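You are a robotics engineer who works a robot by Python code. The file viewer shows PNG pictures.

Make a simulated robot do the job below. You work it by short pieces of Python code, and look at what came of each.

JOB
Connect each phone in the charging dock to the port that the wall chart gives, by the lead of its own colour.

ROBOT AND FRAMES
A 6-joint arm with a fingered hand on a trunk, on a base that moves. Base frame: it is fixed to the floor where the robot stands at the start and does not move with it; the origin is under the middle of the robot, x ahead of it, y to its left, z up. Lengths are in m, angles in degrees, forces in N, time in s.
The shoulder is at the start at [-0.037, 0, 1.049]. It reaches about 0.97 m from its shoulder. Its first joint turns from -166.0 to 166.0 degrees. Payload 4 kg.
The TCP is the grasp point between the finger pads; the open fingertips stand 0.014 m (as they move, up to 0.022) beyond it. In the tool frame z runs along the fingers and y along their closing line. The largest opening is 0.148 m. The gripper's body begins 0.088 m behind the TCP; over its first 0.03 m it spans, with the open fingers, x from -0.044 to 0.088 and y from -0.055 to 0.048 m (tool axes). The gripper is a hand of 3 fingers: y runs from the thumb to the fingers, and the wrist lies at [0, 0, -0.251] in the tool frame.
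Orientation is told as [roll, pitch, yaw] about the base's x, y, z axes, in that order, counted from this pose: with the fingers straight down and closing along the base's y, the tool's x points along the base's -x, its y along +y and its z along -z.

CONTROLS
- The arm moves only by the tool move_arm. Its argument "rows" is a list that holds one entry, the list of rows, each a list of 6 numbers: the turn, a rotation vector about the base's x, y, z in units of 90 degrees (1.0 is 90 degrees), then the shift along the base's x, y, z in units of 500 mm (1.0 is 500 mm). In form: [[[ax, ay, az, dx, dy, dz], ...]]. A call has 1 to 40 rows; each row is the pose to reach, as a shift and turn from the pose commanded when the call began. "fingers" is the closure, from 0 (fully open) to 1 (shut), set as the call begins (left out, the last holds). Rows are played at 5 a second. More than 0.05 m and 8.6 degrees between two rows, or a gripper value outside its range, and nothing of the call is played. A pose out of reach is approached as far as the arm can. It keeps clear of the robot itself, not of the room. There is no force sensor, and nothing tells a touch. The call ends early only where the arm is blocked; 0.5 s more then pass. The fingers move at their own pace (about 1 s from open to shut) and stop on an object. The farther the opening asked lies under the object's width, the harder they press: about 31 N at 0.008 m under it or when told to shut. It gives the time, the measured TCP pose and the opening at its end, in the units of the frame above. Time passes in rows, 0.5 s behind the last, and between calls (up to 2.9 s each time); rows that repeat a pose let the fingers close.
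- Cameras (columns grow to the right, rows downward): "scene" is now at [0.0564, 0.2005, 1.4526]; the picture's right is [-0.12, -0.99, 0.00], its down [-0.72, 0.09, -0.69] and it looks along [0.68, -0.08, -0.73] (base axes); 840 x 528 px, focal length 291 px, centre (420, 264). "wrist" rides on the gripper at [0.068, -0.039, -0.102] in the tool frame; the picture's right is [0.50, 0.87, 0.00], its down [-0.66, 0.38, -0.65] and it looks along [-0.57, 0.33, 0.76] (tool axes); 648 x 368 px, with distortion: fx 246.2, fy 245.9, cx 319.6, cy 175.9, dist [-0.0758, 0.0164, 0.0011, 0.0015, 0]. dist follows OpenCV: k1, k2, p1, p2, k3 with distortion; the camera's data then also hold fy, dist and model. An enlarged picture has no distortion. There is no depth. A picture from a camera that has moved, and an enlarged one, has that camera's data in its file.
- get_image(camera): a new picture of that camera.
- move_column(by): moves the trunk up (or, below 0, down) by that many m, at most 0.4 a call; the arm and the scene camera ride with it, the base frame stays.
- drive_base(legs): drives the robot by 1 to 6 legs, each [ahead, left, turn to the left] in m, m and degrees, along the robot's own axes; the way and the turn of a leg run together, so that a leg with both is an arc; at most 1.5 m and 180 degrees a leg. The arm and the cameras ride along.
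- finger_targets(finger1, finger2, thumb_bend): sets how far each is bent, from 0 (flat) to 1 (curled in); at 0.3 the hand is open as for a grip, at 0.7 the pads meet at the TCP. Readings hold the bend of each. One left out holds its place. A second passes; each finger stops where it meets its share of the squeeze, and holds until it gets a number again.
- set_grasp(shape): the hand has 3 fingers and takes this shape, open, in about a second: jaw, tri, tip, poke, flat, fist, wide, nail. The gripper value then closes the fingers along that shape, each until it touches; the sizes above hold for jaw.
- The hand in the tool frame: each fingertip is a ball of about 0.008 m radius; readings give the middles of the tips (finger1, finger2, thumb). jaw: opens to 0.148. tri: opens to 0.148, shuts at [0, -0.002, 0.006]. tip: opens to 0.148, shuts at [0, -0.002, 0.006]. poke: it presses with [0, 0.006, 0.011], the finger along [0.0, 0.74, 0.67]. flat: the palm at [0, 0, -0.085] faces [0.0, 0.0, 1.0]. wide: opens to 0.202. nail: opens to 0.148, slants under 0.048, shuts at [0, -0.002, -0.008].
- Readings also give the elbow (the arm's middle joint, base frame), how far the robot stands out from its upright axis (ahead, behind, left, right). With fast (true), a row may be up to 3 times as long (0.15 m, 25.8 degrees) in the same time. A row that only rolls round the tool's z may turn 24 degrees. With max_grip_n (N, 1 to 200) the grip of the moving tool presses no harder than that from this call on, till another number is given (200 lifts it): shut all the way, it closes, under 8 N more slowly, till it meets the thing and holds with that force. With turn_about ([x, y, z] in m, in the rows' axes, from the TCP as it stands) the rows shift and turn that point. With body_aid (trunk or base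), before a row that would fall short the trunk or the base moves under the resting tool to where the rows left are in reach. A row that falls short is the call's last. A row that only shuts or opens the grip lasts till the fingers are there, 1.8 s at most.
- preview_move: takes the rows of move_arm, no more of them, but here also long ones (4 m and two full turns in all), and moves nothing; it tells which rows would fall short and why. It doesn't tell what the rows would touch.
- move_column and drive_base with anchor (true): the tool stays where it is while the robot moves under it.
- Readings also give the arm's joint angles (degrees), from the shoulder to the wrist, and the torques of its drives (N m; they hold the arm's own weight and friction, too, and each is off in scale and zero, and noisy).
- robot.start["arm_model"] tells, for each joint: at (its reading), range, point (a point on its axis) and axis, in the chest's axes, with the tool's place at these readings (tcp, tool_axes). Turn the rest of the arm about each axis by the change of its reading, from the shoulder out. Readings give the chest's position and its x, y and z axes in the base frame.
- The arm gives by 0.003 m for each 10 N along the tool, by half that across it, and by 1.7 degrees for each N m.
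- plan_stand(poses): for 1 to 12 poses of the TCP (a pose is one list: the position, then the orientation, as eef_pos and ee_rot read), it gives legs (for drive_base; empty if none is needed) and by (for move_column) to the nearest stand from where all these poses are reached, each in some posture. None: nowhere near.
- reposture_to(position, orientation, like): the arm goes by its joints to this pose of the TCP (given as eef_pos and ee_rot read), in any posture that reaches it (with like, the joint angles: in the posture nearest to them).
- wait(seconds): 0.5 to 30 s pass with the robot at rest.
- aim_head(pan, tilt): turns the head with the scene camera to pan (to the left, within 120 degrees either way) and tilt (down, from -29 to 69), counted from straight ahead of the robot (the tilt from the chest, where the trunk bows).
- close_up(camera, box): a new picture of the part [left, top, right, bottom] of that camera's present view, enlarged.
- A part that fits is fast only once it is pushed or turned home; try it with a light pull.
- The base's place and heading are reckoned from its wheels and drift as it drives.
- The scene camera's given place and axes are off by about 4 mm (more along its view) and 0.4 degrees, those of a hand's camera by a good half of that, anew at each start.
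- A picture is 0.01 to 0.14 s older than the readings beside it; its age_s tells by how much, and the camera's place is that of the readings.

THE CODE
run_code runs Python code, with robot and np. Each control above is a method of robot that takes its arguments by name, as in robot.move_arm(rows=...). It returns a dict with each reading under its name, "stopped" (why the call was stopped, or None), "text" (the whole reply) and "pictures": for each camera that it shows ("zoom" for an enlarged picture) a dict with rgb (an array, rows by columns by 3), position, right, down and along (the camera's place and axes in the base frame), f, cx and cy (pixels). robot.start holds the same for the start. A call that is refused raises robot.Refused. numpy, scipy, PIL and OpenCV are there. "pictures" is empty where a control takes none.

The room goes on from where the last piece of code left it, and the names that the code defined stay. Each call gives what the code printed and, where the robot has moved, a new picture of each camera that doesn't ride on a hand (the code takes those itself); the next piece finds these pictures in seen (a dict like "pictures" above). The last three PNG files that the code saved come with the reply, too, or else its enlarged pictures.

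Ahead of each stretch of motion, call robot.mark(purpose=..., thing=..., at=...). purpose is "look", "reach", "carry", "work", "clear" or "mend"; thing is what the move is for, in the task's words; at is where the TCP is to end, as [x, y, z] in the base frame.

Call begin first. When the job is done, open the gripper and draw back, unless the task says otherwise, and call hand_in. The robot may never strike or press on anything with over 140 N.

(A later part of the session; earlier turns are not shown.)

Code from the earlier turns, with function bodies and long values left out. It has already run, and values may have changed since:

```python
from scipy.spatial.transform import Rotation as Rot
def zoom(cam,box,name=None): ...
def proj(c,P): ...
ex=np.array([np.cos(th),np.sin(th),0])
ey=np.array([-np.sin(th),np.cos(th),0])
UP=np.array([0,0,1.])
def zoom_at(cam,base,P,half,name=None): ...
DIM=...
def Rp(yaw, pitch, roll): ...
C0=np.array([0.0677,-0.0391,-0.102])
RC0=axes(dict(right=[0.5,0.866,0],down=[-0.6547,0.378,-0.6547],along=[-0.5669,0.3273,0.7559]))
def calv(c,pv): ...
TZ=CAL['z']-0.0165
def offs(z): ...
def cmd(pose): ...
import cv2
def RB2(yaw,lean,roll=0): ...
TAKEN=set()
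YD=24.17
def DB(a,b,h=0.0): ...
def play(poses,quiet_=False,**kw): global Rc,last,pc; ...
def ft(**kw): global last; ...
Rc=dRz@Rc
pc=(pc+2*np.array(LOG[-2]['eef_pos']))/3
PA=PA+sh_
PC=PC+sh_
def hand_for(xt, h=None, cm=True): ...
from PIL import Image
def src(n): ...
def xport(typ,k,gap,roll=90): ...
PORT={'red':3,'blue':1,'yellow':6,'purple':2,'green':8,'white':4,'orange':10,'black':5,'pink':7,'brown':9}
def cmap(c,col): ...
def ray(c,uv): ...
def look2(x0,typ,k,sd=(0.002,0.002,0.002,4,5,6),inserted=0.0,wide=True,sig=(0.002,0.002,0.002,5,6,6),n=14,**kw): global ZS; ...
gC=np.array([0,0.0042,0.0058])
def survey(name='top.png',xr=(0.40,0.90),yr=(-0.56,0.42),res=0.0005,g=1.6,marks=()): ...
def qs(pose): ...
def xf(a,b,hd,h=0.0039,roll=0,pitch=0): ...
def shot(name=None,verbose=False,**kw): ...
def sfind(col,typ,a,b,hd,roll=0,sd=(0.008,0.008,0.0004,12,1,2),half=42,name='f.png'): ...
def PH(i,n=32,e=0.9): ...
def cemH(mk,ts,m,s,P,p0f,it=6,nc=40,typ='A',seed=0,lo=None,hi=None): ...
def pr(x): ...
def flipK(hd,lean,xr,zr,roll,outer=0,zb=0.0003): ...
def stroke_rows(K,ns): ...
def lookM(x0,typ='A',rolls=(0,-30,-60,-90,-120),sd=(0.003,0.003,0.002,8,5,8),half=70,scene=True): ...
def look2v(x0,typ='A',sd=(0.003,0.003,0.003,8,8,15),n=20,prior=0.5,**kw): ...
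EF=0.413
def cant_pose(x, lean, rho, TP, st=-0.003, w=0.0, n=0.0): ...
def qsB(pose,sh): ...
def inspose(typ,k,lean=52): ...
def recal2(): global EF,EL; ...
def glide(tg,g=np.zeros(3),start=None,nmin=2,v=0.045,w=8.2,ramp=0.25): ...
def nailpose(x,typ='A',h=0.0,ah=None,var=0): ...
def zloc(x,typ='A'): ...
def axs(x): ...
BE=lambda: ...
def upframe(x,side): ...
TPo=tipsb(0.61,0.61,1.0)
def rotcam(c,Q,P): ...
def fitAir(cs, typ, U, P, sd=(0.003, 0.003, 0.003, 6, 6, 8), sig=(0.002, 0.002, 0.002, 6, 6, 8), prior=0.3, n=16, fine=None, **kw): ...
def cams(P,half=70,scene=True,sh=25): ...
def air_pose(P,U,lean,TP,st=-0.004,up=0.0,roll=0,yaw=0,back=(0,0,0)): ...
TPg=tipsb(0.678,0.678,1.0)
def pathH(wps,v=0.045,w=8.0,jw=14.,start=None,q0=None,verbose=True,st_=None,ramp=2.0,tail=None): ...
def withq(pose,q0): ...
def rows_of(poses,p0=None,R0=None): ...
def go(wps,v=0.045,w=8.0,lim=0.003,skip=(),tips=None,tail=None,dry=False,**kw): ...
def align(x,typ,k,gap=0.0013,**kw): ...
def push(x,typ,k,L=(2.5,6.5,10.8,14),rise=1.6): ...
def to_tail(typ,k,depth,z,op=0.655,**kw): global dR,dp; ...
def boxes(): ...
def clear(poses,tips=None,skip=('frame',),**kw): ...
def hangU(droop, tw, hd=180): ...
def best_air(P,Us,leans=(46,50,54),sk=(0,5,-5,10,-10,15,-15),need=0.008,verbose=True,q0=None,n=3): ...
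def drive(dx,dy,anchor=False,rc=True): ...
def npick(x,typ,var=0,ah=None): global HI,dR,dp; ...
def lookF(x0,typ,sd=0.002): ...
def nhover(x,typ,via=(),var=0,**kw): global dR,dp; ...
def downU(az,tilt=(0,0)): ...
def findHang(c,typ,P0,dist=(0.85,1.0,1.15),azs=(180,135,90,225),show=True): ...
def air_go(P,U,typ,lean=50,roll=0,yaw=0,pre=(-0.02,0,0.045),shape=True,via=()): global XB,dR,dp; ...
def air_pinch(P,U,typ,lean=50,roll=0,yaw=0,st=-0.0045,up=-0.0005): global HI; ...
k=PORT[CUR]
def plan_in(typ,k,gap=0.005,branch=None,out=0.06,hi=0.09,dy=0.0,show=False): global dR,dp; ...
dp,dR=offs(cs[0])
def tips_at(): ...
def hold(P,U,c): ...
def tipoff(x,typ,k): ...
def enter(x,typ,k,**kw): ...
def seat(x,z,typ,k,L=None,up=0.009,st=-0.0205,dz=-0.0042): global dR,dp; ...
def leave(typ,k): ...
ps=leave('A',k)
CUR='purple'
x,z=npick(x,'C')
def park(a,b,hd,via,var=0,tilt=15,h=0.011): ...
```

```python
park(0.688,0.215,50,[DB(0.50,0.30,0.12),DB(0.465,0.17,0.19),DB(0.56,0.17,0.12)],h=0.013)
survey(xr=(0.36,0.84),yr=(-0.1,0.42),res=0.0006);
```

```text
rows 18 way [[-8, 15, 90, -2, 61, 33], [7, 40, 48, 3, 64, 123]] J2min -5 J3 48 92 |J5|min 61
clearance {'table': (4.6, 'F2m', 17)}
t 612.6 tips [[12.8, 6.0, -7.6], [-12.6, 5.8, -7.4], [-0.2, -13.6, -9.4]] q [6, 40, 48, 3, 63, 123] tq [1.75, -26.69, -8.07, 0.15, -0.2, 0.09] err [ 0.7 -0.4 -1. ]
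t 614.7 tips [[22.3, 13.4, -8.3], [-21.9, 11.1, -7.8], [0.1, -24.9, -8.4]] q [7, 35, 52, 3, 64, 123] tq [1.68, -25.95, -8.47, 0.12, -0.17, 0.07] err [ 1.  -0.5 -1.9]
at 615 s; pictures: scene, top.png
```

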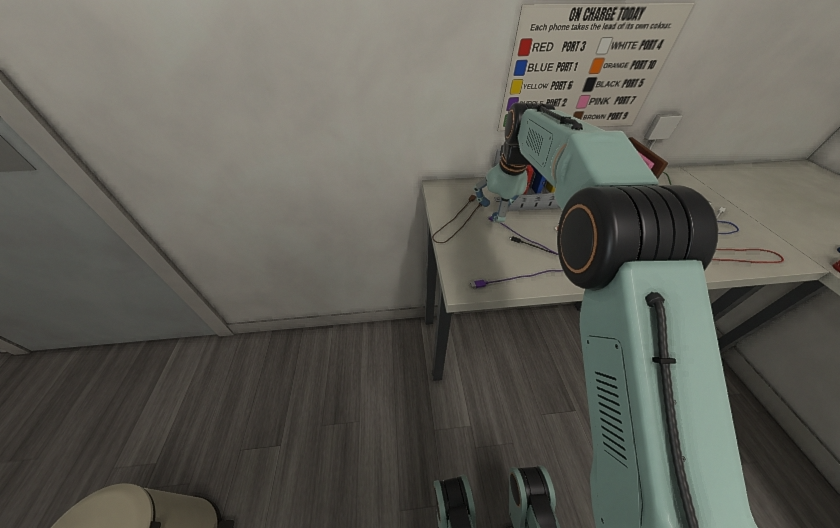

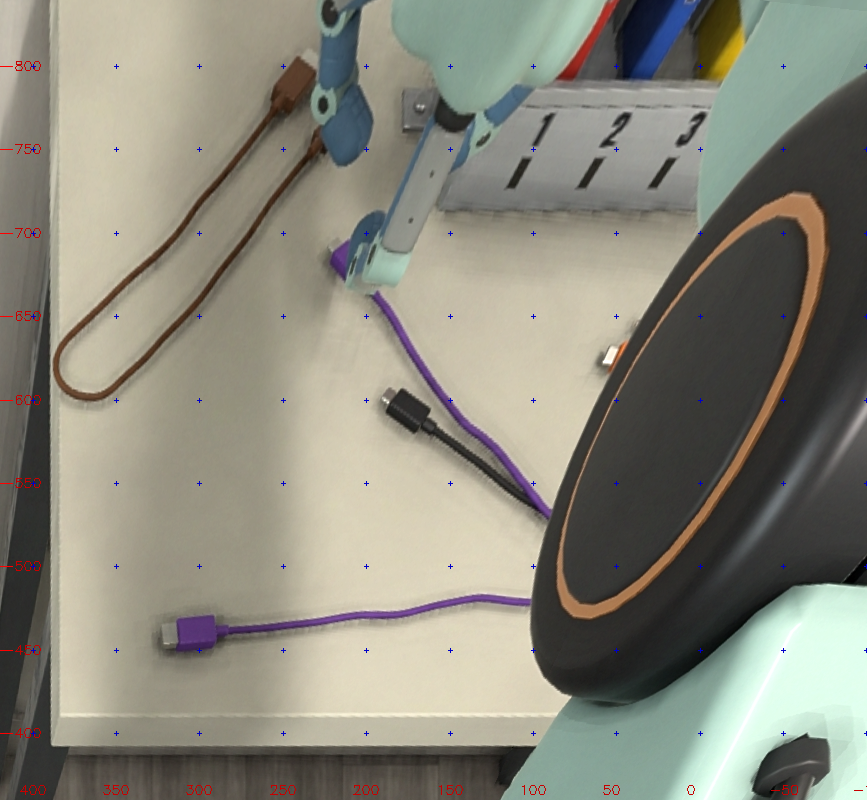

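```python
def hang(x,y0,y1,hd,depth=0.16,out=0.076,first=None):
    pit=x[4];w=[hand_for(xf(EF-0.025,y0,(hd+x[3]-YD)/2 if first is None else first,0.03,0,pit)),hand_for(xf(EF-out,(y0+y1)/2,hd,-0.02,0,pit)),hand_for(xf(EF-out,y1,hd,-depth,0,pit))]
    robot.mark(purpose='carry',thing='%s lead, plug (hang it over the edge to grip it by its faces)'%CUR,at=w[-1][0].tolist())
    go(w,v=0.035)
def letgo():
    tg=(pc.copy(),Rc.copy());play([tg,tg,tg],fingers=1-0.05/0.148)
def spot(typ,yr,hr=(-0.30,-0.10)):
    W,pv=shot(verbose=False);Wc=calv(W,pv);m=(cmap(Wc,CUR)>0.2).astype(np.uint8);dt=cv2.distanceTransform(m,cv2.DIST_L2,3)
    G=np.array([DB(a,b,h) for a in np.arange(EF-0.05,EF+0.031,0.01) for b in np.arange(yr[0],yr[1],0.01) for h in np.arange(hr[0],hr[1],0.01)]);uv=proj(Wc,G);ok=np.zeros_like(m)
    for u in uv[np.isfinite(uv).all(1)&(abs(uv).max(1)<2000)]: cv2.circle(ok,(int(u[0]),int(u[1])),7,1,-1)
    v,u=np.unravel_index((dt*ok).argmax(),dt.shape);im=np.clip(W['rgb']*1.6,0,255).astype(np.uint8).copy();cv2.circle(im,(int(u),int(v)),14,(255,0,0),1);Image.fromarray(im).resize((1296,736),Image.BICUBIC).save('w.png')
    o,d=ray(Wc,(u+0.5,v+0.5));P0=o+d*((EF if typ=='A' else EF-0.02)-o@ex)/(d@ex);print('blob',u,v,(dt*ok).max(),np.round(BE()@(P0-[0,0,TZ])*1e3))
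    zw=calv(zoom_at('wrist',Wc,P0,40),pv);return findHang(zw,typ,P0)
x=sfind('purple','A',0.460,0.303,94)
x,z=nhover(x,'A',via=[DB(0.58,0.26,0.07)])
x,z=npick(x,'A',ah=0.010);assert x[2]-TZ>0.018
hang(x,0.255,0.165,145)
survey(xr=(0.30,0.78),yr=(-0.15,0.35),res=0.0007);
```

```text
fit A [0.2939 0.4661 0.8024] [119.9  -0.1   0.8] inl 139/179 sc 83 sd [0.26 0.05 0.3 ] [0.5 0.6 0.8] | others [(82, 1), (81, 1)]
purple A [460.4 302.7   3.2  95.5  -0.1   0.8]
rows 10 way [[7, 36, 50, 3, 65, 123], [-4, 9, 94, -1, 63, 89], [-4, 11, 97, -1, 58, 89]] J2min 9 J3 50 97 |J5|min 58
clearance all > 12 mm
t 617.2 tips [[21.5, 12.1, -8.4], [-21.2, 12.3, -7.7], [-0.1, -24.0, -7.6]] q [-4, 11, 98, -1, 57, 89] tq [0.94, -18.1, -7.29, 0.18, 0.07, 0.13] err [-0.3 -1.3 -1.2]
no ports in view
fitJ A [461.11 304.07   4.14] [95.8 -0.1 -0.2] inl ['150/176'] sd [0.04 0.06 0.09] [0.2 0.3 0.3]
  plug frame: L [-1.3 21.5 20.9] R [ -1.2 -21.2  21.8] heights L,R [25. 26.] hand [120.   -0.   -0.4]
  tips (along,left,up) F1,F2,T [[-1.2, -21.2, 21.8], [-1.3, 21.5, 20.8], [34.9, 0.3, 20.9]] heights [26. 25. 25.] handB [95.6 -0.  -0.4]
plug [461.1 304.1   4.1  95.8  -0.1  -0.2] bend [0.66, 0.66, 0.55]
t 618.2 tips [[21.5, 12.1, -8.4], [-21.2, 12.3, -7.7], [-0.1, -24.0, -7.6]] q [-4, 12, 98, -1, 56, 89] tq [1.07, -18.12, -6.26, 0.08, 0.06, 0.07] err [-1.4 -1.1  0.1]
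t 618.9 tips [[15.5, 8.8, -8.5], [-15.1, 8.5, -7.8], [0.4, -17.0, -7.9]] q [-4, 12, 98, -1, 56, 89] tq [0.66, -17.86, -6.88, 0.06, 0.07, 0.08] err [-1.5 -1.3  0.2]
t 619.9 tips [[15.1, 7.9, -8.6], [-14.3, 7.3, -8.3], [0.8, -15.6, -9.5]] q [-4, 11, 97, -1, 58, 89] tq [0.62, -17.62, -7.59, 0.13, 0.08, 0.14] err [ 0.7 -0.3 -0.4]
no ports in view
fitJ A [460.06 303.28  23.88] [95.9 -7.8 -2. ] inl ['79/83'] sd [0.12 0.22 0.28] [0.4 0.7 0.8]
  plug frame: L [ 1.5 13.6  4.8] R [  0.7 -15.7   4. ] heights L,R [28.  28.2] hand [120.    0.    0.1]
  tips (along,left,up) F1,F2,T [[0.7, -15.6, 4.5], [1.5, 13.8, 4.4], [24.0, -1.4, 8.6]] heights [28.2 28.  29.2] handB [95.6  0.   0.1]
plug [460.1 303.3  23.9  95.9  -7.8  -2. ] bend [0.71, 0.71, 0.58]
rows 13 way [[-4, 11, 96, -1, 59, 89], [2, 2, 110, -1, 57, 59], [10, -1, 124, 1, 45, 26], [16, 19, 126, 4, 23, 17]] J2min -2 J3 96 127 |J5|min 23
clearance all > 12 mm
t 622.9 tips [[14.4, 7.7, -8.0], [-14.7, 6.5, -8.8], [0.8, -15.6, -9.5]] q [16, 19, 126, 4, 23, 17] tq [1.94, -17.08, -3.42, 0.05, -0.02, 0.15] err [ 1.5  0.  -0.8]
at 625 s; pictures: scene, w.png, f.png, top.png
```

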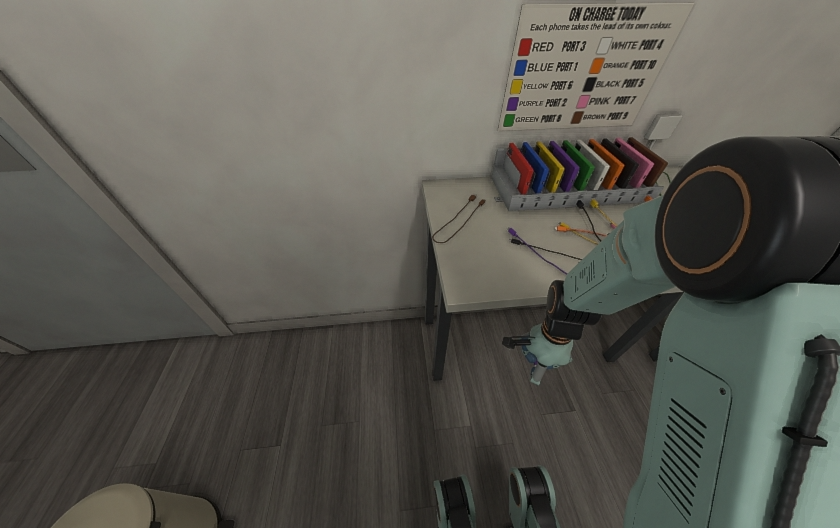

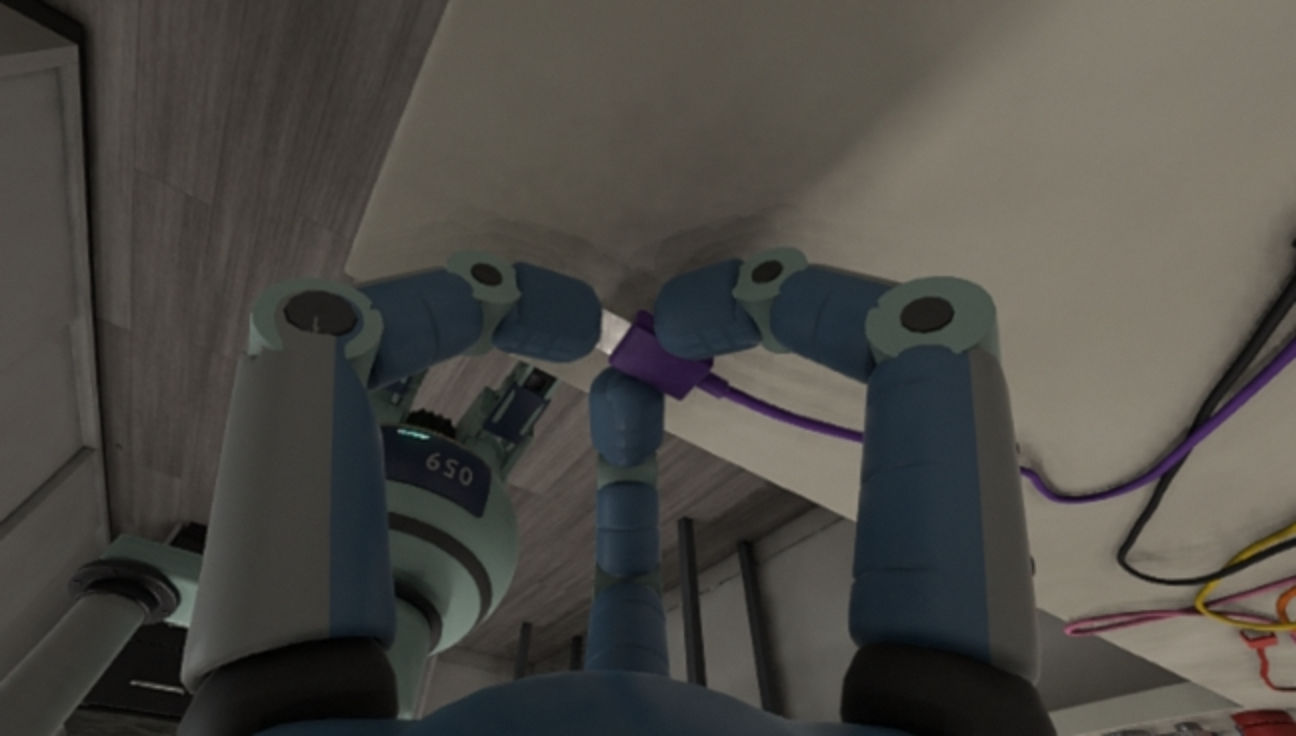

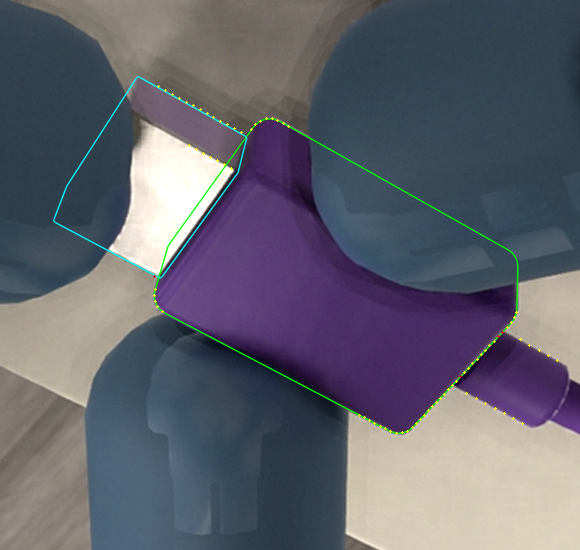

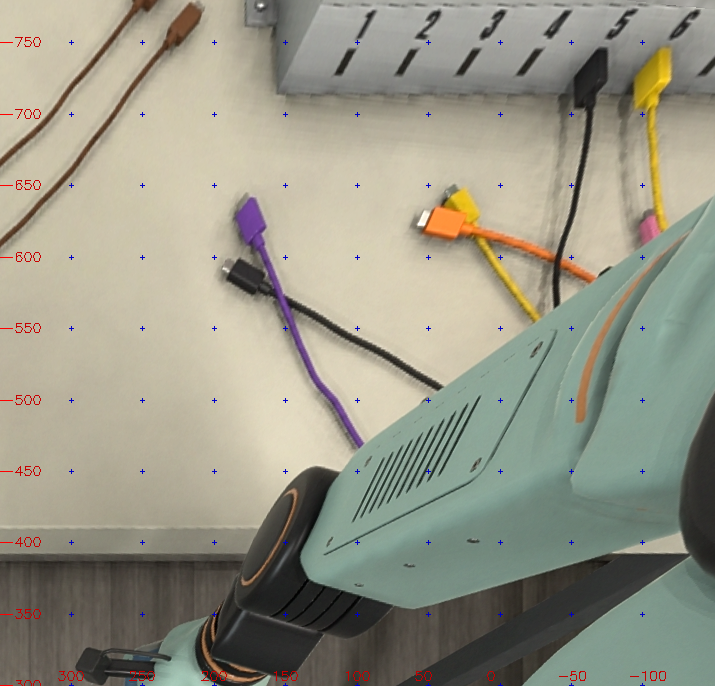

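```python
letgo();robot.wait(seconds=0.5) if False else None
```

```text
t 626.3 tips [[27.6, 15.8, -6.7], [-29.1, 15.8, -7.6], [-0.2, -33.2, -7.4]] q [16, 19, 126, 4, 23, 17] tq [1.64, -16.5, -3.78, 0.09, 0.08, 0.1] err [ 1.3  0.  -0.6]
at 627 s; pictures: scene
```

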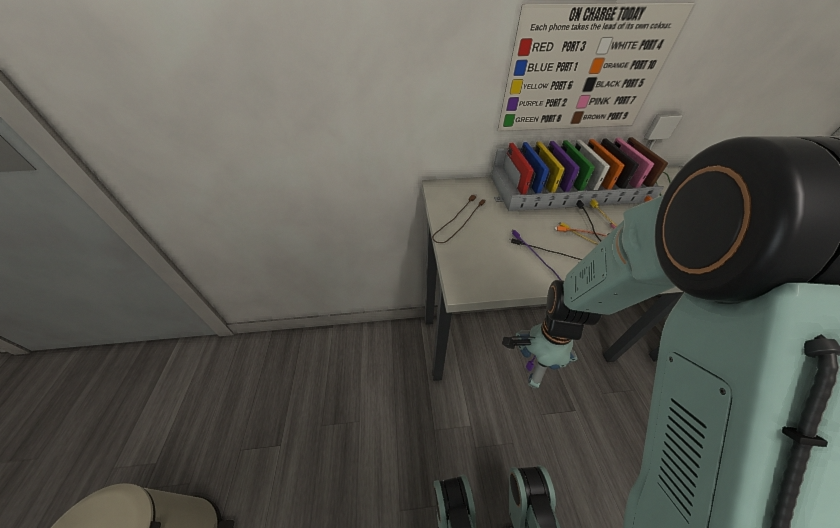

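```python
Pd,Ud=spot('A',(0.04,0.18));print(qs(air_pose(Pd,Ud,50,TPg)))
```

```text
no ports in view
blob 447 229 3.2793 [ 414.  106. -165.]
8 65 137 [ 434.1   74.4 -196.6] nose [ 0.01 -0.03 -1.  ] up [-0.43  0.9  -0.03]
6 67 144 [ 431.1   80.3 -191.4] nose [ 0.06 -0.1  -0.99] up [-0.45  0.88 -0.12]
-65 32 162 [ 407.5  126.7 -159.5] nose [-0.05  0.26 -0.97] up [-0.38  0.89  0.25]
-66 28 140 [ 425.    90.7 -184.2] nose [ 0.13 -0.2  -0.97] up [-0.31  0.92 -0.23]
[[7, 33, 122, 72, -35, -16], [7, 33, 122, -108, 35, 164]]
at 630 s; pictures: w.png, f.png
```

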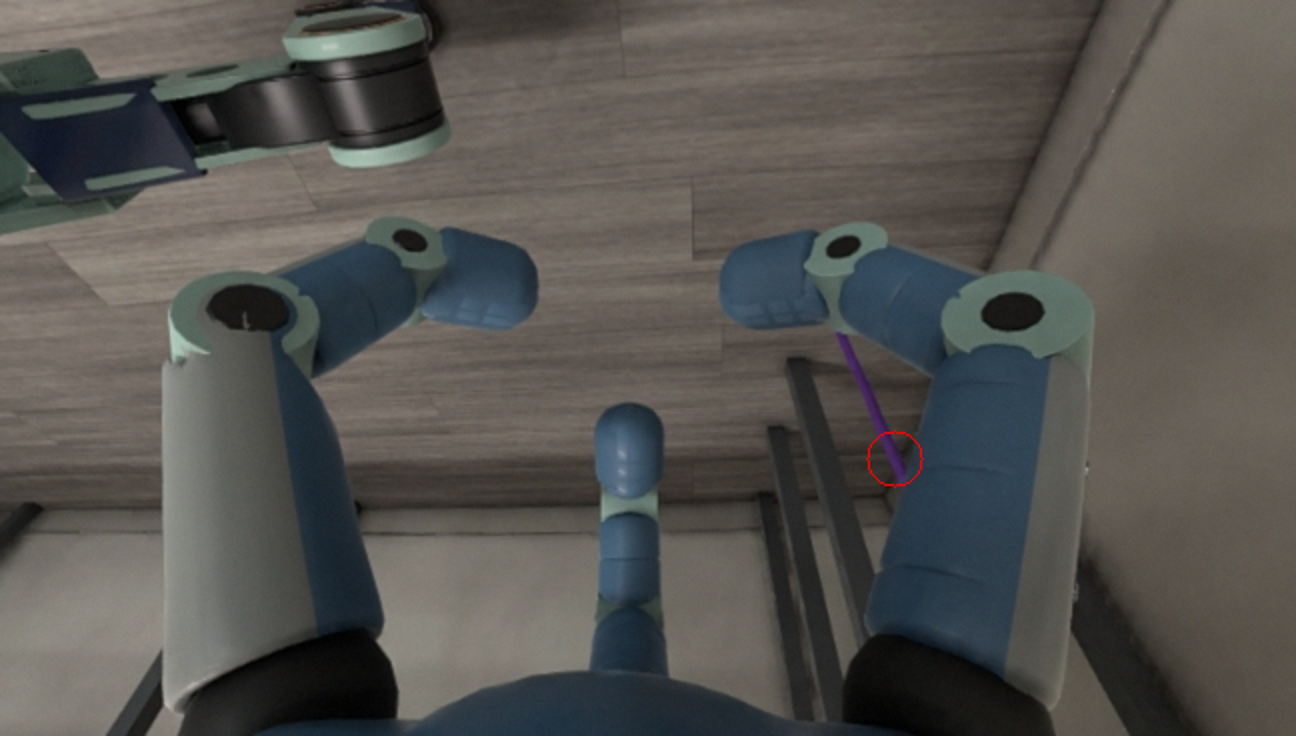

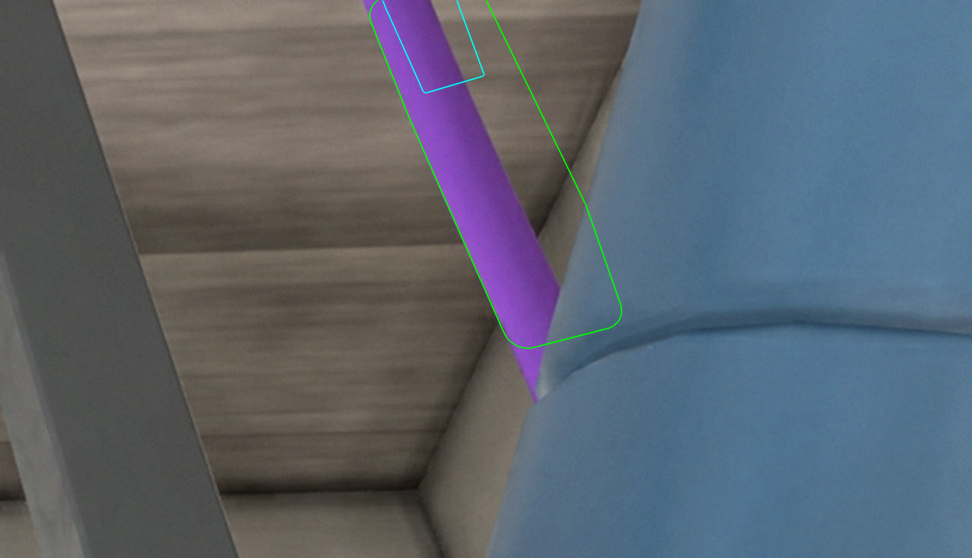

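```python
robot.mark(purpose='reach',thing='purple lead, hanging plug',at=DB(0.415,0.11,-0.24).tolist())
ft(finger1=0.62,finger2=0.62,thumb_bend=1.0)
S=robot.get_image(camera='scene')['pictures']['scene'];z1=zoom('scene',[480,300,640,400]);Image.fromarray(np.clip(z1['rgb']*1.7,0,255).astype(np.uint8)).save('s.png')
W,pv=shot(verbose=False);Image.fromarray(np.clip(W['rgb']*1.5,0,255).astype(np.uint8)).resize((1296,736),Image.BICUBIC).save('w.png')
```

```text
t 631.5 bend [0.62, 0.62, 0.58] tips [[23.7, 13.6, -4.1], [-23.8, 12.4, -4.2], [-0.2, -19.1, -7.3]] 
no ports in view
at 631 s; pictures: scene, s.png, w.png
```

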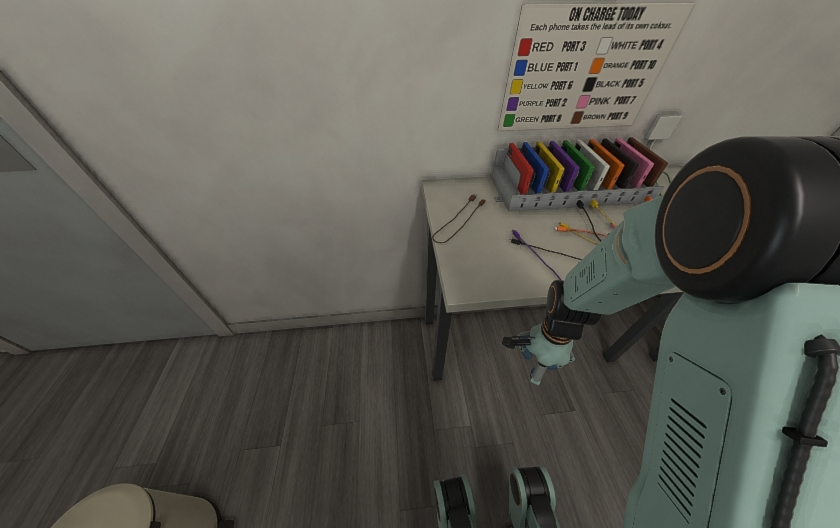

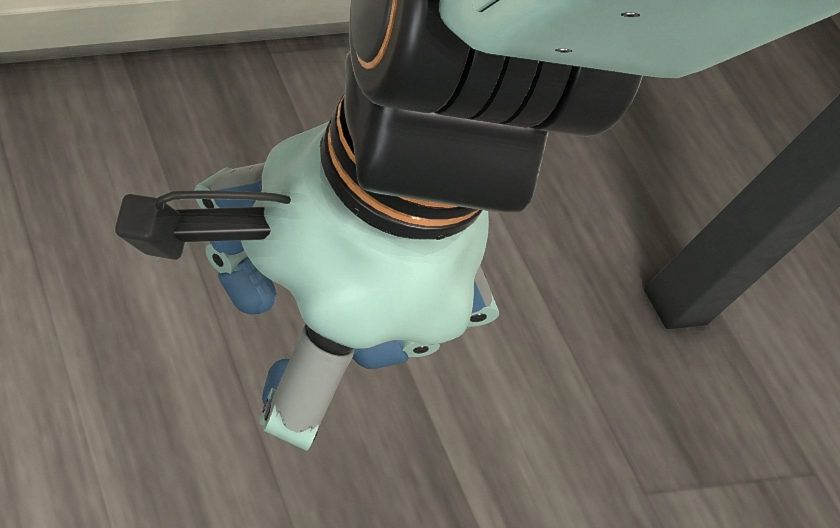

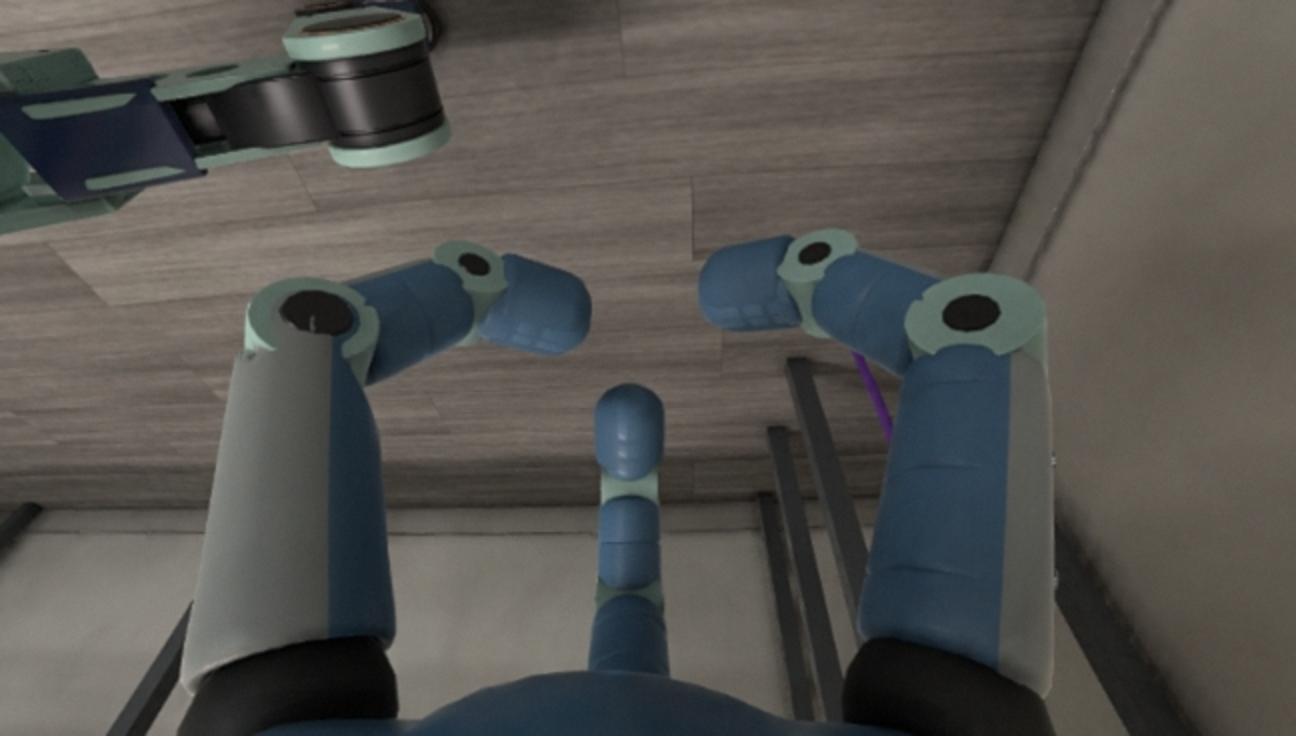

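```python
def look_pose(P,az=180): return air_pose(P,downU(az),50,TPg,back=(-0.055,-0.012,0.04))
Pg=DB(0.414,0.108,-0.243);tg=look_pose(Pg);print(qs(tg))
v_=RC0@(tg[1].T@(Pg-tg[0])-C0);print(319.6+246*v_[0]/v_[2],176+246*v_[1]/v_[2])
go([tg],tips=TPo,max_grip_n=13)
Pd,Ud=spot('A',(0.07,0.15),hr=(-0.28,-0.2));print(qs(air_pose(Pd,Ud,50,TPg)))
```

```text
[[32, 29, 142, -35, -46, 7]]
310.5943456790429 111.52291788963028
rows 9 way [[16, 19, 126, 4, 23, 17], [32, 29, 142, -35, -46, 7]] J2min 17 J3 126 142 |J5|min 0
clearance all > 12 mm
t 633.8 tips [[19.9, 10.8, 5.6], [-20.1, 10.6, 5.9], [0.0, 27.8, -38.4]] q [32, 29, 142, -36, -46, 7] tq [2.95, -16.17, -1.45, 0.07, -0.54, 0.07] err [ 0.2 -2.4 -0.6]
no ports in view
blob 308 107 9.1708 [ 414.  112. -246.]
170 219 236 [ 413.7  112.8 -245.4] nose [-0.01  0.02 -1.  ] up [ 0.98  0.19 -0.01]
164 218 236 [ 413.7  112.9 -245.3] nose [-0.02  0.02 -1.  ] up [-0.98 -0.19  0.01]
160 214 235 [ 413.7  112.9 -245.3] nose [-0.02  0.02 -1.  ] up [-0.98 -0.19  0.01]
160 215 236 [ 413.7  112.8 -245.3] nose [-0.02  0.02 -1.  ] up [-0.98 -0.19  0.01]
[[33, 40, 128, -50, -45, 10]]
at 634 s; pictures: scene, w.png, f.png
```

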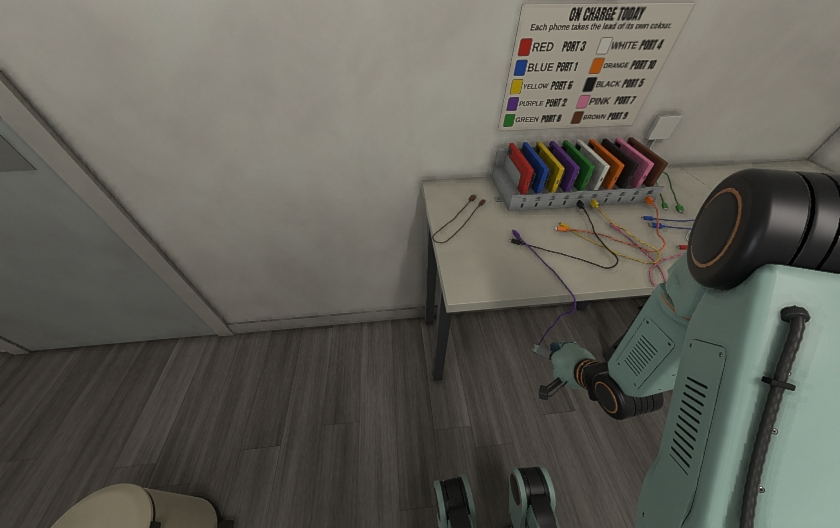

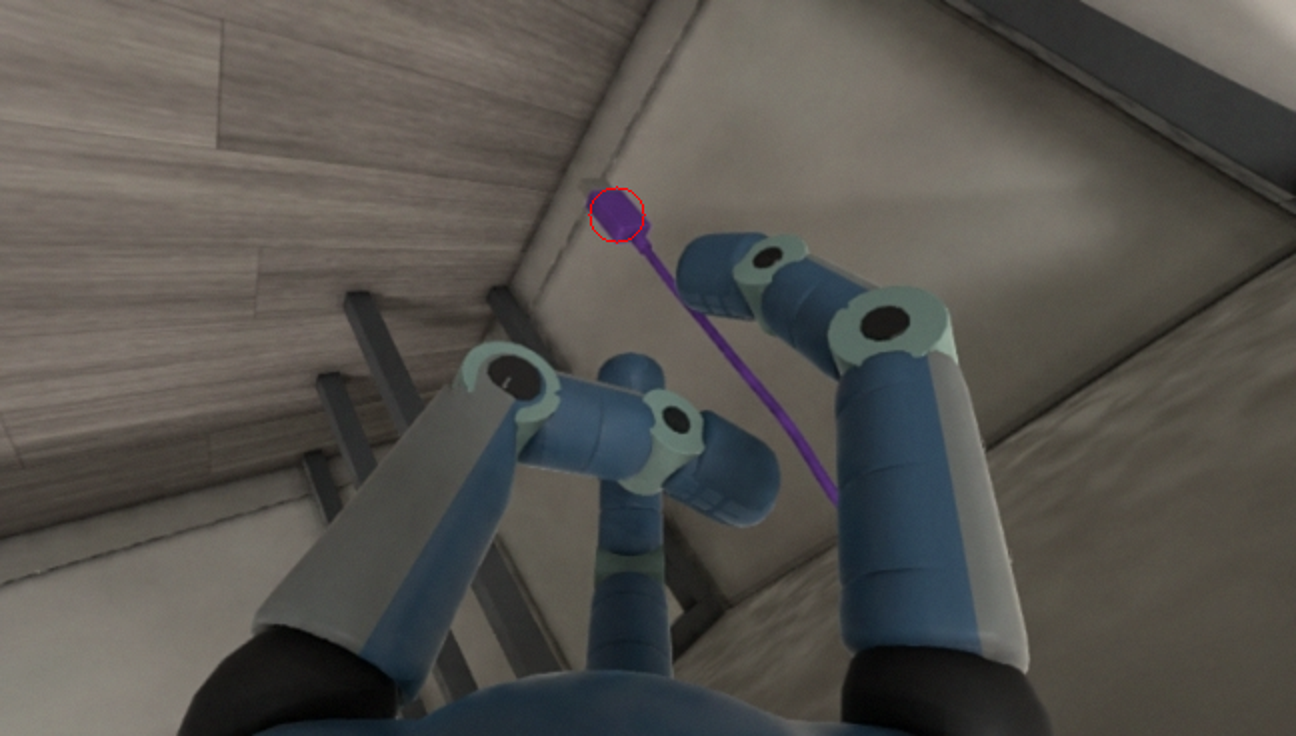

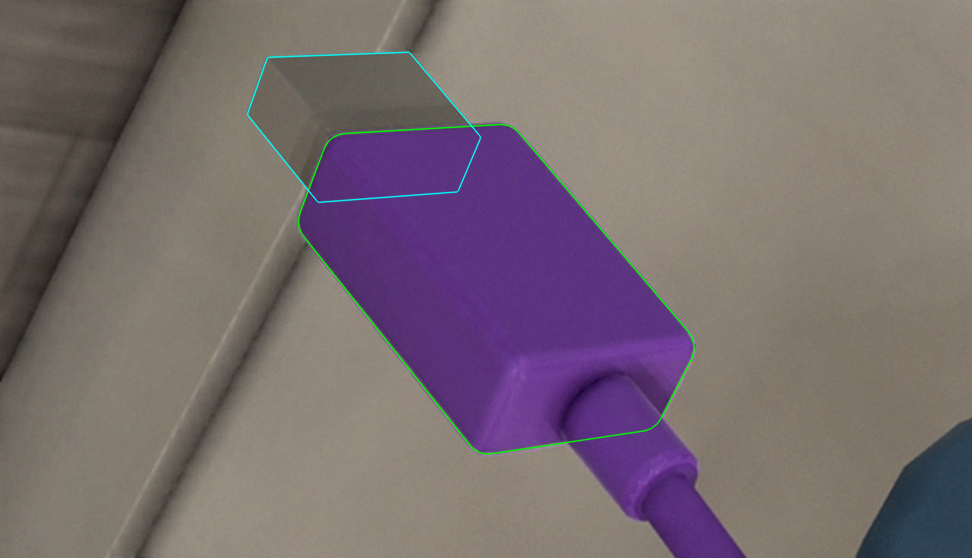

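```python
k=PORT[CUR];Pd,Ud=air_go(Pd,Ud,'A',shape=False,pre=(-0.018,0,0.018))
Pd,Ud=air_pinch(Pd,Ud,'A',lean=51,st=-0.0045,up=0.001)
assert abs(tips_at()[2])<3.2
ps=plan_in('A',k)
robot.mark(purpose='carry',thing='purple lead, dock plug (to port 2)',at=ps[-1][0].tolist());play(ps)
x,z=look2(xport('A',k,0.005),'A',k)
```

```text
rows 5 way [[32, 29, 142, -35, -46, 7], [35, 37, 131, -52, -45, 10], [33, 40, 128, -50, -45, 10]] J2min 29 J3 128 142 |J5|min 45
clearance all > 12 mm
t 635.2 tips [[19.9, 10.8, 5.6], [-20.1, 10.6, 5.9], [0.0, 27.8, -38.4]] q [33, 40, 128, -50, -45, 10] tq [2.53, -19.13, -1.08, 0.26, -0.56, 0.09] err [ 0.6 -1.6 -0.4]
no ports in view
fitJ A [ 414.29  112.5  -246.64] [-24.7   0.3  90.1] inl ['202/211'] sd [0.19 0.19 0.28] [0.2 0.3 0.3]
  plug frame: L [ -7.1  -2.7 -20.5] R [-7.4 -2.5 19.5] heights L,R [-249.3 -249.2] hand [-0.1 50.  -0.1]
air [ 415.   113.1 -246. ] nose [-0.02  0.03 -1.  ] up [-0.98 -0.19  0.02] tips [[-7.4, -19.5, -2.5], [-7.1, 20.5, -2.7], [-52.0, 0.3, 13.0]] hand [ 0.2 49.7 -0.2]
t 636.5 bend [0.68, 0.68, 1.0] tips [[9.2, 4.6, 5.8], [-10.1, 4.8, 6.9], [0.0, 27.8, -38.4]] 
no ports in view
fitJ A [ 417.72  113.9  -244.63] [-26.4   1.2  87.8] inl ['117/129'] sd [0.34 0.32 0.45] [0.2 0.3 0.5]
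  plug frame: L [-5.   0.1 -8.3] R [-5.   0.2 11. ] heights L,R [-245.  -244.1] hand [ 0.2 49.7 -0.1]
air [ 413.9  111.1 -248.2] nose [-0.05  0.05 -1.  ] up [-0.97 -0.23  0.04] tips [[-5.0, -11.0, 0.2], [-5.0, 8.3, 0.1], [-53.7, -4.1, 12.5]] hand [ 2.1 48.5  2.1]
ray fix -1.0; tips at [-4.6 -0.8 -0.6]
branch [24, 29, 82, -112, -25, -78] vert False rows 27 clear 10.7 J3max 148 ok False
branch [24, 29, 82, -112, -25, -78] vert True rows 34 clear 10.7 J3max 135 ok True
branch [24, 29, 82, 68, 25, 102] vert False rows 30 clear 10.7 J3max 142 ok True
branch [24, 29, 82, 68, 25, 102] vert True rows 37 clear 10.7 J3max 134 ok False
t 643.0 tips [[9.2, 6.3, 5.4], [-9.4, 5.4, 6.9], [0.1, 27.4, -39.4]] q [24, 29, 82, 68, 25, 103] tq [2.57, -23.88, -7.75, 0.6, -0.15, 0.07] err [-0.2 -1.6 -1.3]
   tieE n 56 (20 horiz) score 0.35 shift [0.02 0.01]
fitJ A [691.77  76.21  16.37] [-1.7 -1.2 90.1] inl ['122/129', '65/72'] sd [0.03 0.05 0.06] [0.2 0.2 0.4]
  plug frame: L [-3.9 -0.4 -7.8] R [-4.5 -0.7 10.9] heights L,R [16.1 15.7] hand [26.3 48.3  2.1]
  tip rel port: ahead -6.81 left -0.54 up -0.54 | yaw -1.7 pitch -1.2 roll 90.1
at 645 s; pictures: scene, w.png, f.png
```

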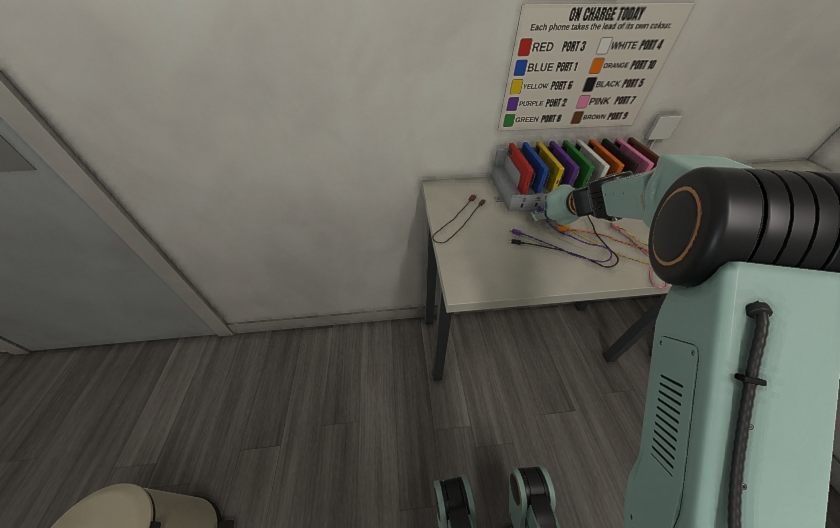

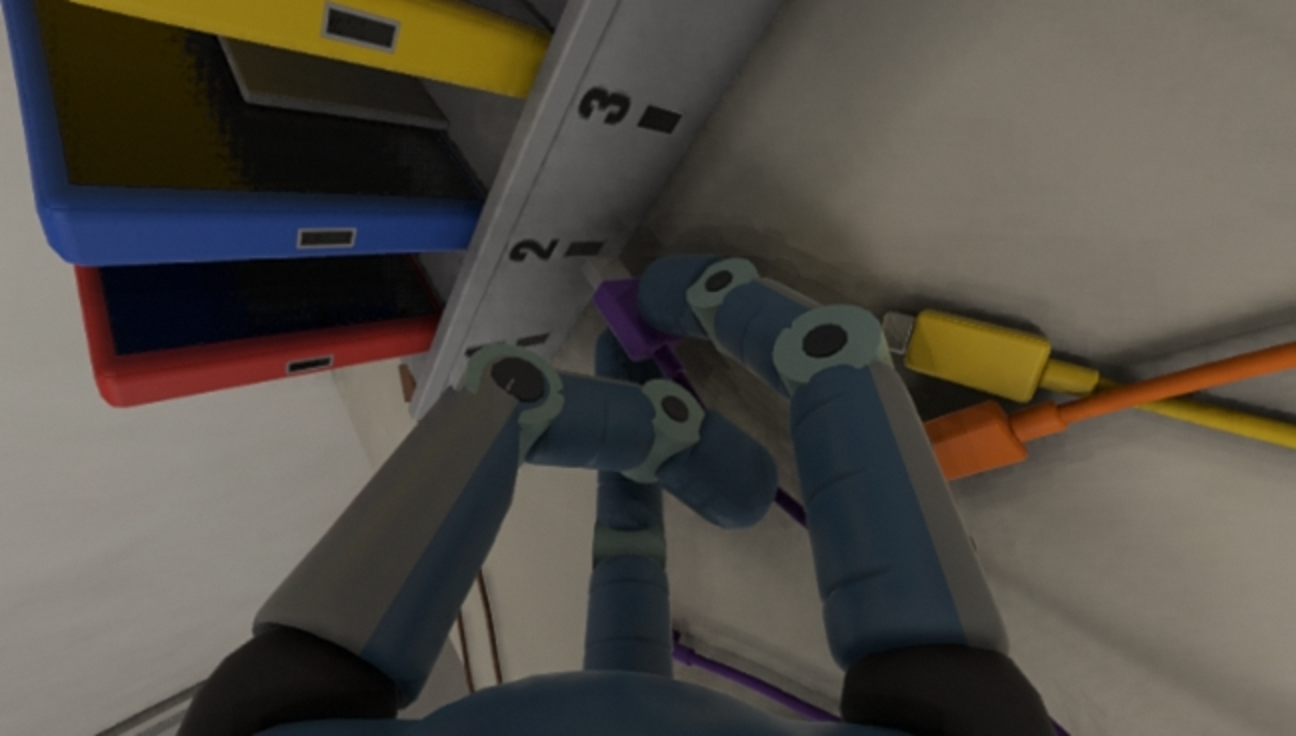

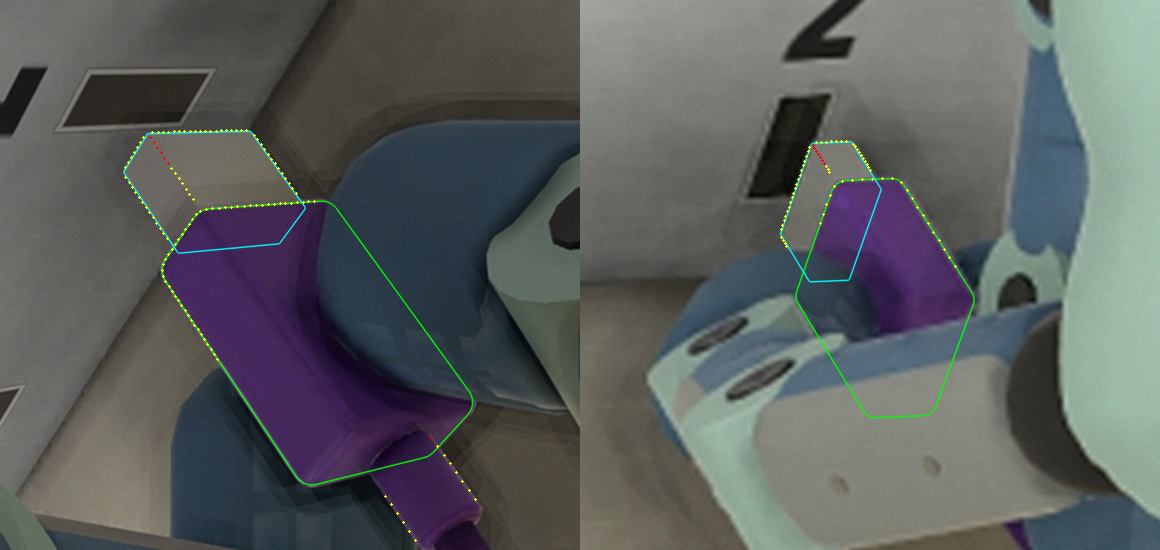

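```python
def insertA(x,k,rise=None):
    rise=float(np.clip(1.9-0.3*tips_at()[2],1.0,2.8)) if rise is None else rise
    x,z=enter(x,'A',k,rise=rise);d=tipoff(x,'A',k)[0];assert d>2.3,'not in'
    x,z=to_tail('A',k,d*1e-3,z,up=0.006);d=tipoff(x,'A',k)[0];assert d>2.0 and abs(x[4])<14,'slipped'
    x,z=seat(x,z,'A',k);print('DEPTH',tipoff(x,'A',k));return x,z
x,z=insertA(x,k)
```

```text
t 645.7 tips [[9.2, 6.3, 5.4], [-9.4, 5.4, 6.9], [0.1, 27.4, -39.4]] q [24, 30, 81, 72, 26, 98] tq [3.06, -23.75, -7.73, 0.63, 0.01, 0.09] err [-0.7 -0.5 -0.2]
   tieE n 44 (13 horiz) score 0.36 shift [ 0.09 -0.  ]
fitJ A [697.56  76.4   17.24] [ 0.2  0.1 90.1] inl ['120/129', '57/78'] sd [0.03 0.06 0.05] [0.2 0.2 0.4]
  plug frame: L [-3.8 -0.4 -7.8] R [-4.4 -0.7 10.8] heights L,R [16.8 16.5] hand [28.2 49.7  2. ]
  tip rel port: ahead -1.01 left 0.34 up 0.78 | yaw 0.2 pitch 0.1 roll 90.1
t 649.1 tips [[9.2, 6.3, 5.4], [-9.4, 5.4, 6.9], [0.1, 27.4, -39.4]] q [24, 30, 81, 72, 26, 97] tq [2.6, -23.7, -8.02, 0.55, -0.06, 0.1] err [ 1.1 -0.2 -0.7]
   tieE n 43 (13 horiz) score 0.37 shift [ 0.09 -0.03]
fitJ A [697.55  76.36  16.28] [ 0.3 -0.  90.2] inl ['122/128', '66/78'] sd [0.03 0.05 0.05] [0.2 0.2 0.4]
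  plug frame: L [-3.8 -0.5 -7.9] R [-4.4 -0.8 10.8] heights L,R [15.8 15.5] hand [28.1 49.8  2. ]
  tip rel port: ahead -1.02 left 0.33 up -0.22 | yaw 0.3 pitch -0.0 roll 90.2
  tip rel port: ahead -1.02 left 0.33 up -0.22 | yaw 0.3 pitch -0.0 roll 90.2
t 650.2 tips [[7.1, 7.1, 6.6], [-8.9, 6.8, 7.3], [0.1, 27.4, -39.4]] q [24, 31, 78, 68, 27, 102] tq [1.94, -24.72, -8.66, 0.96, -0.17, 0.07] err [ 0.3 -0.1 -0.5]
   tieE n 14 (6 horiz) score 0.19 shift [-0.12  0.2 ]
fitJ A [702.65  76.07  17.4 ] [ 0.6 -3.1 89.7] inl ['50/57', '13/18'] sd [0.04 0.11 0.13] [0.7 0.7 0.9]
  plug frame: L [ 3.7 -0.4 -7.4] R [ 3.9 -0.8  8.6] heights L,R [16.8 16.4] hand [28.1 49.8  1.9]
  tip rel port: ahead 4.05 left 0.12 up -0.21 | yaw 0.6 pitch -3.1 roll 89.7
t 656.6 bend [0.65, 0.65, 1.0] tips [[15.4, 9.2, 5.9], [-13.9, 8.6, 6.4], [0.9, 27.5, -39.8]] 
clearance {'table': (9.3, 'F1d', 0), 'dock': (6.5, 'F1tip', 0)}
t 657.9 tips [[15.4, 9.2, 5.9], [-14.4, 9.0, 5.9], [0.3, 27.9, -38.9]] q [23, 26, 88, 85, 20, 86] tq [2.93, -22.67, -7.46, 0.36, 0.12, 0.17] err [-1.   0.2 -0.6]
   tieE n 54 (18 horiz) score 0.36 shift [-0.06  0.08]
fitJ A [702.82  76.22  17.08] [-0.4 -1.1 90.4] inl ['122/129', '48/57'] sd [0.04 0.04 0.04] [0.2 0.3 0.2]
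  plug frame: L [-23.7   1.  -14.7] R [-23.5   1.2  15.1] heights L,R [18.7 18.6] hand [24.5 51.9 -0.2]
  tip rel port: ahead 4.25 left -0.06 up 0.18 | yaw -0.4 pitch -1.1 roll 90.4
t 658.6 tips [[15.4, 9.2, 5.9], [-14.4, 9.0, 5.9], [0.3, 27.9, -38.9]] q [23, 26, 88, 83, 21, 87] tq [2.84, -22.99, -7.85, 0.37, 0.12, 0.11] err [-0.7 -1.1  0.2]
t 659.9 bend [0.69, 0.7, 1.0] tips [[8.4, 4.6, 5.9], [-6.9, 3.8, 5.7], [-0.4, 27.4, -39.9]] 
L 17.2 c [ 0.  -0.2 -5.2]
t 661.5 tips [[7.6, 6.2, 6.4], [-6.9, 3.8, 5.7], [-0.5, 27.4, -42.0]] q [23, 28, 85, 79, 20, 92] tq [-1.32, -20.3, -11.02, 1.29, -0.09, 0.09] err [-6.1 -4.   3.6]
   tieE n 19 (7 horiz) score 0.33 shift [-0.01  0.02]
fitJ A [707.95  75.79  15.93] [ 1.5  1.4 92.7] inl ['70/70', '23/25'] sd [0.05 0.1  0.1 ] [0.5 0.6 0.3]
  plug frame: L [-15.4   9.6  -7.1] R [-16.8   8.    7.4] heights L,R [25.4 23.2] hand [24.5 51.7 -0.2]
  tip rel port: ahead 9.37 left 0.17 up -0.07 | yaw 1.5 pitch 1.4 roll 92.7
DEPTH [ 9.3704  0.1711 -0.0714]
at 662 s; pictures: scene, w.png, f.png
```

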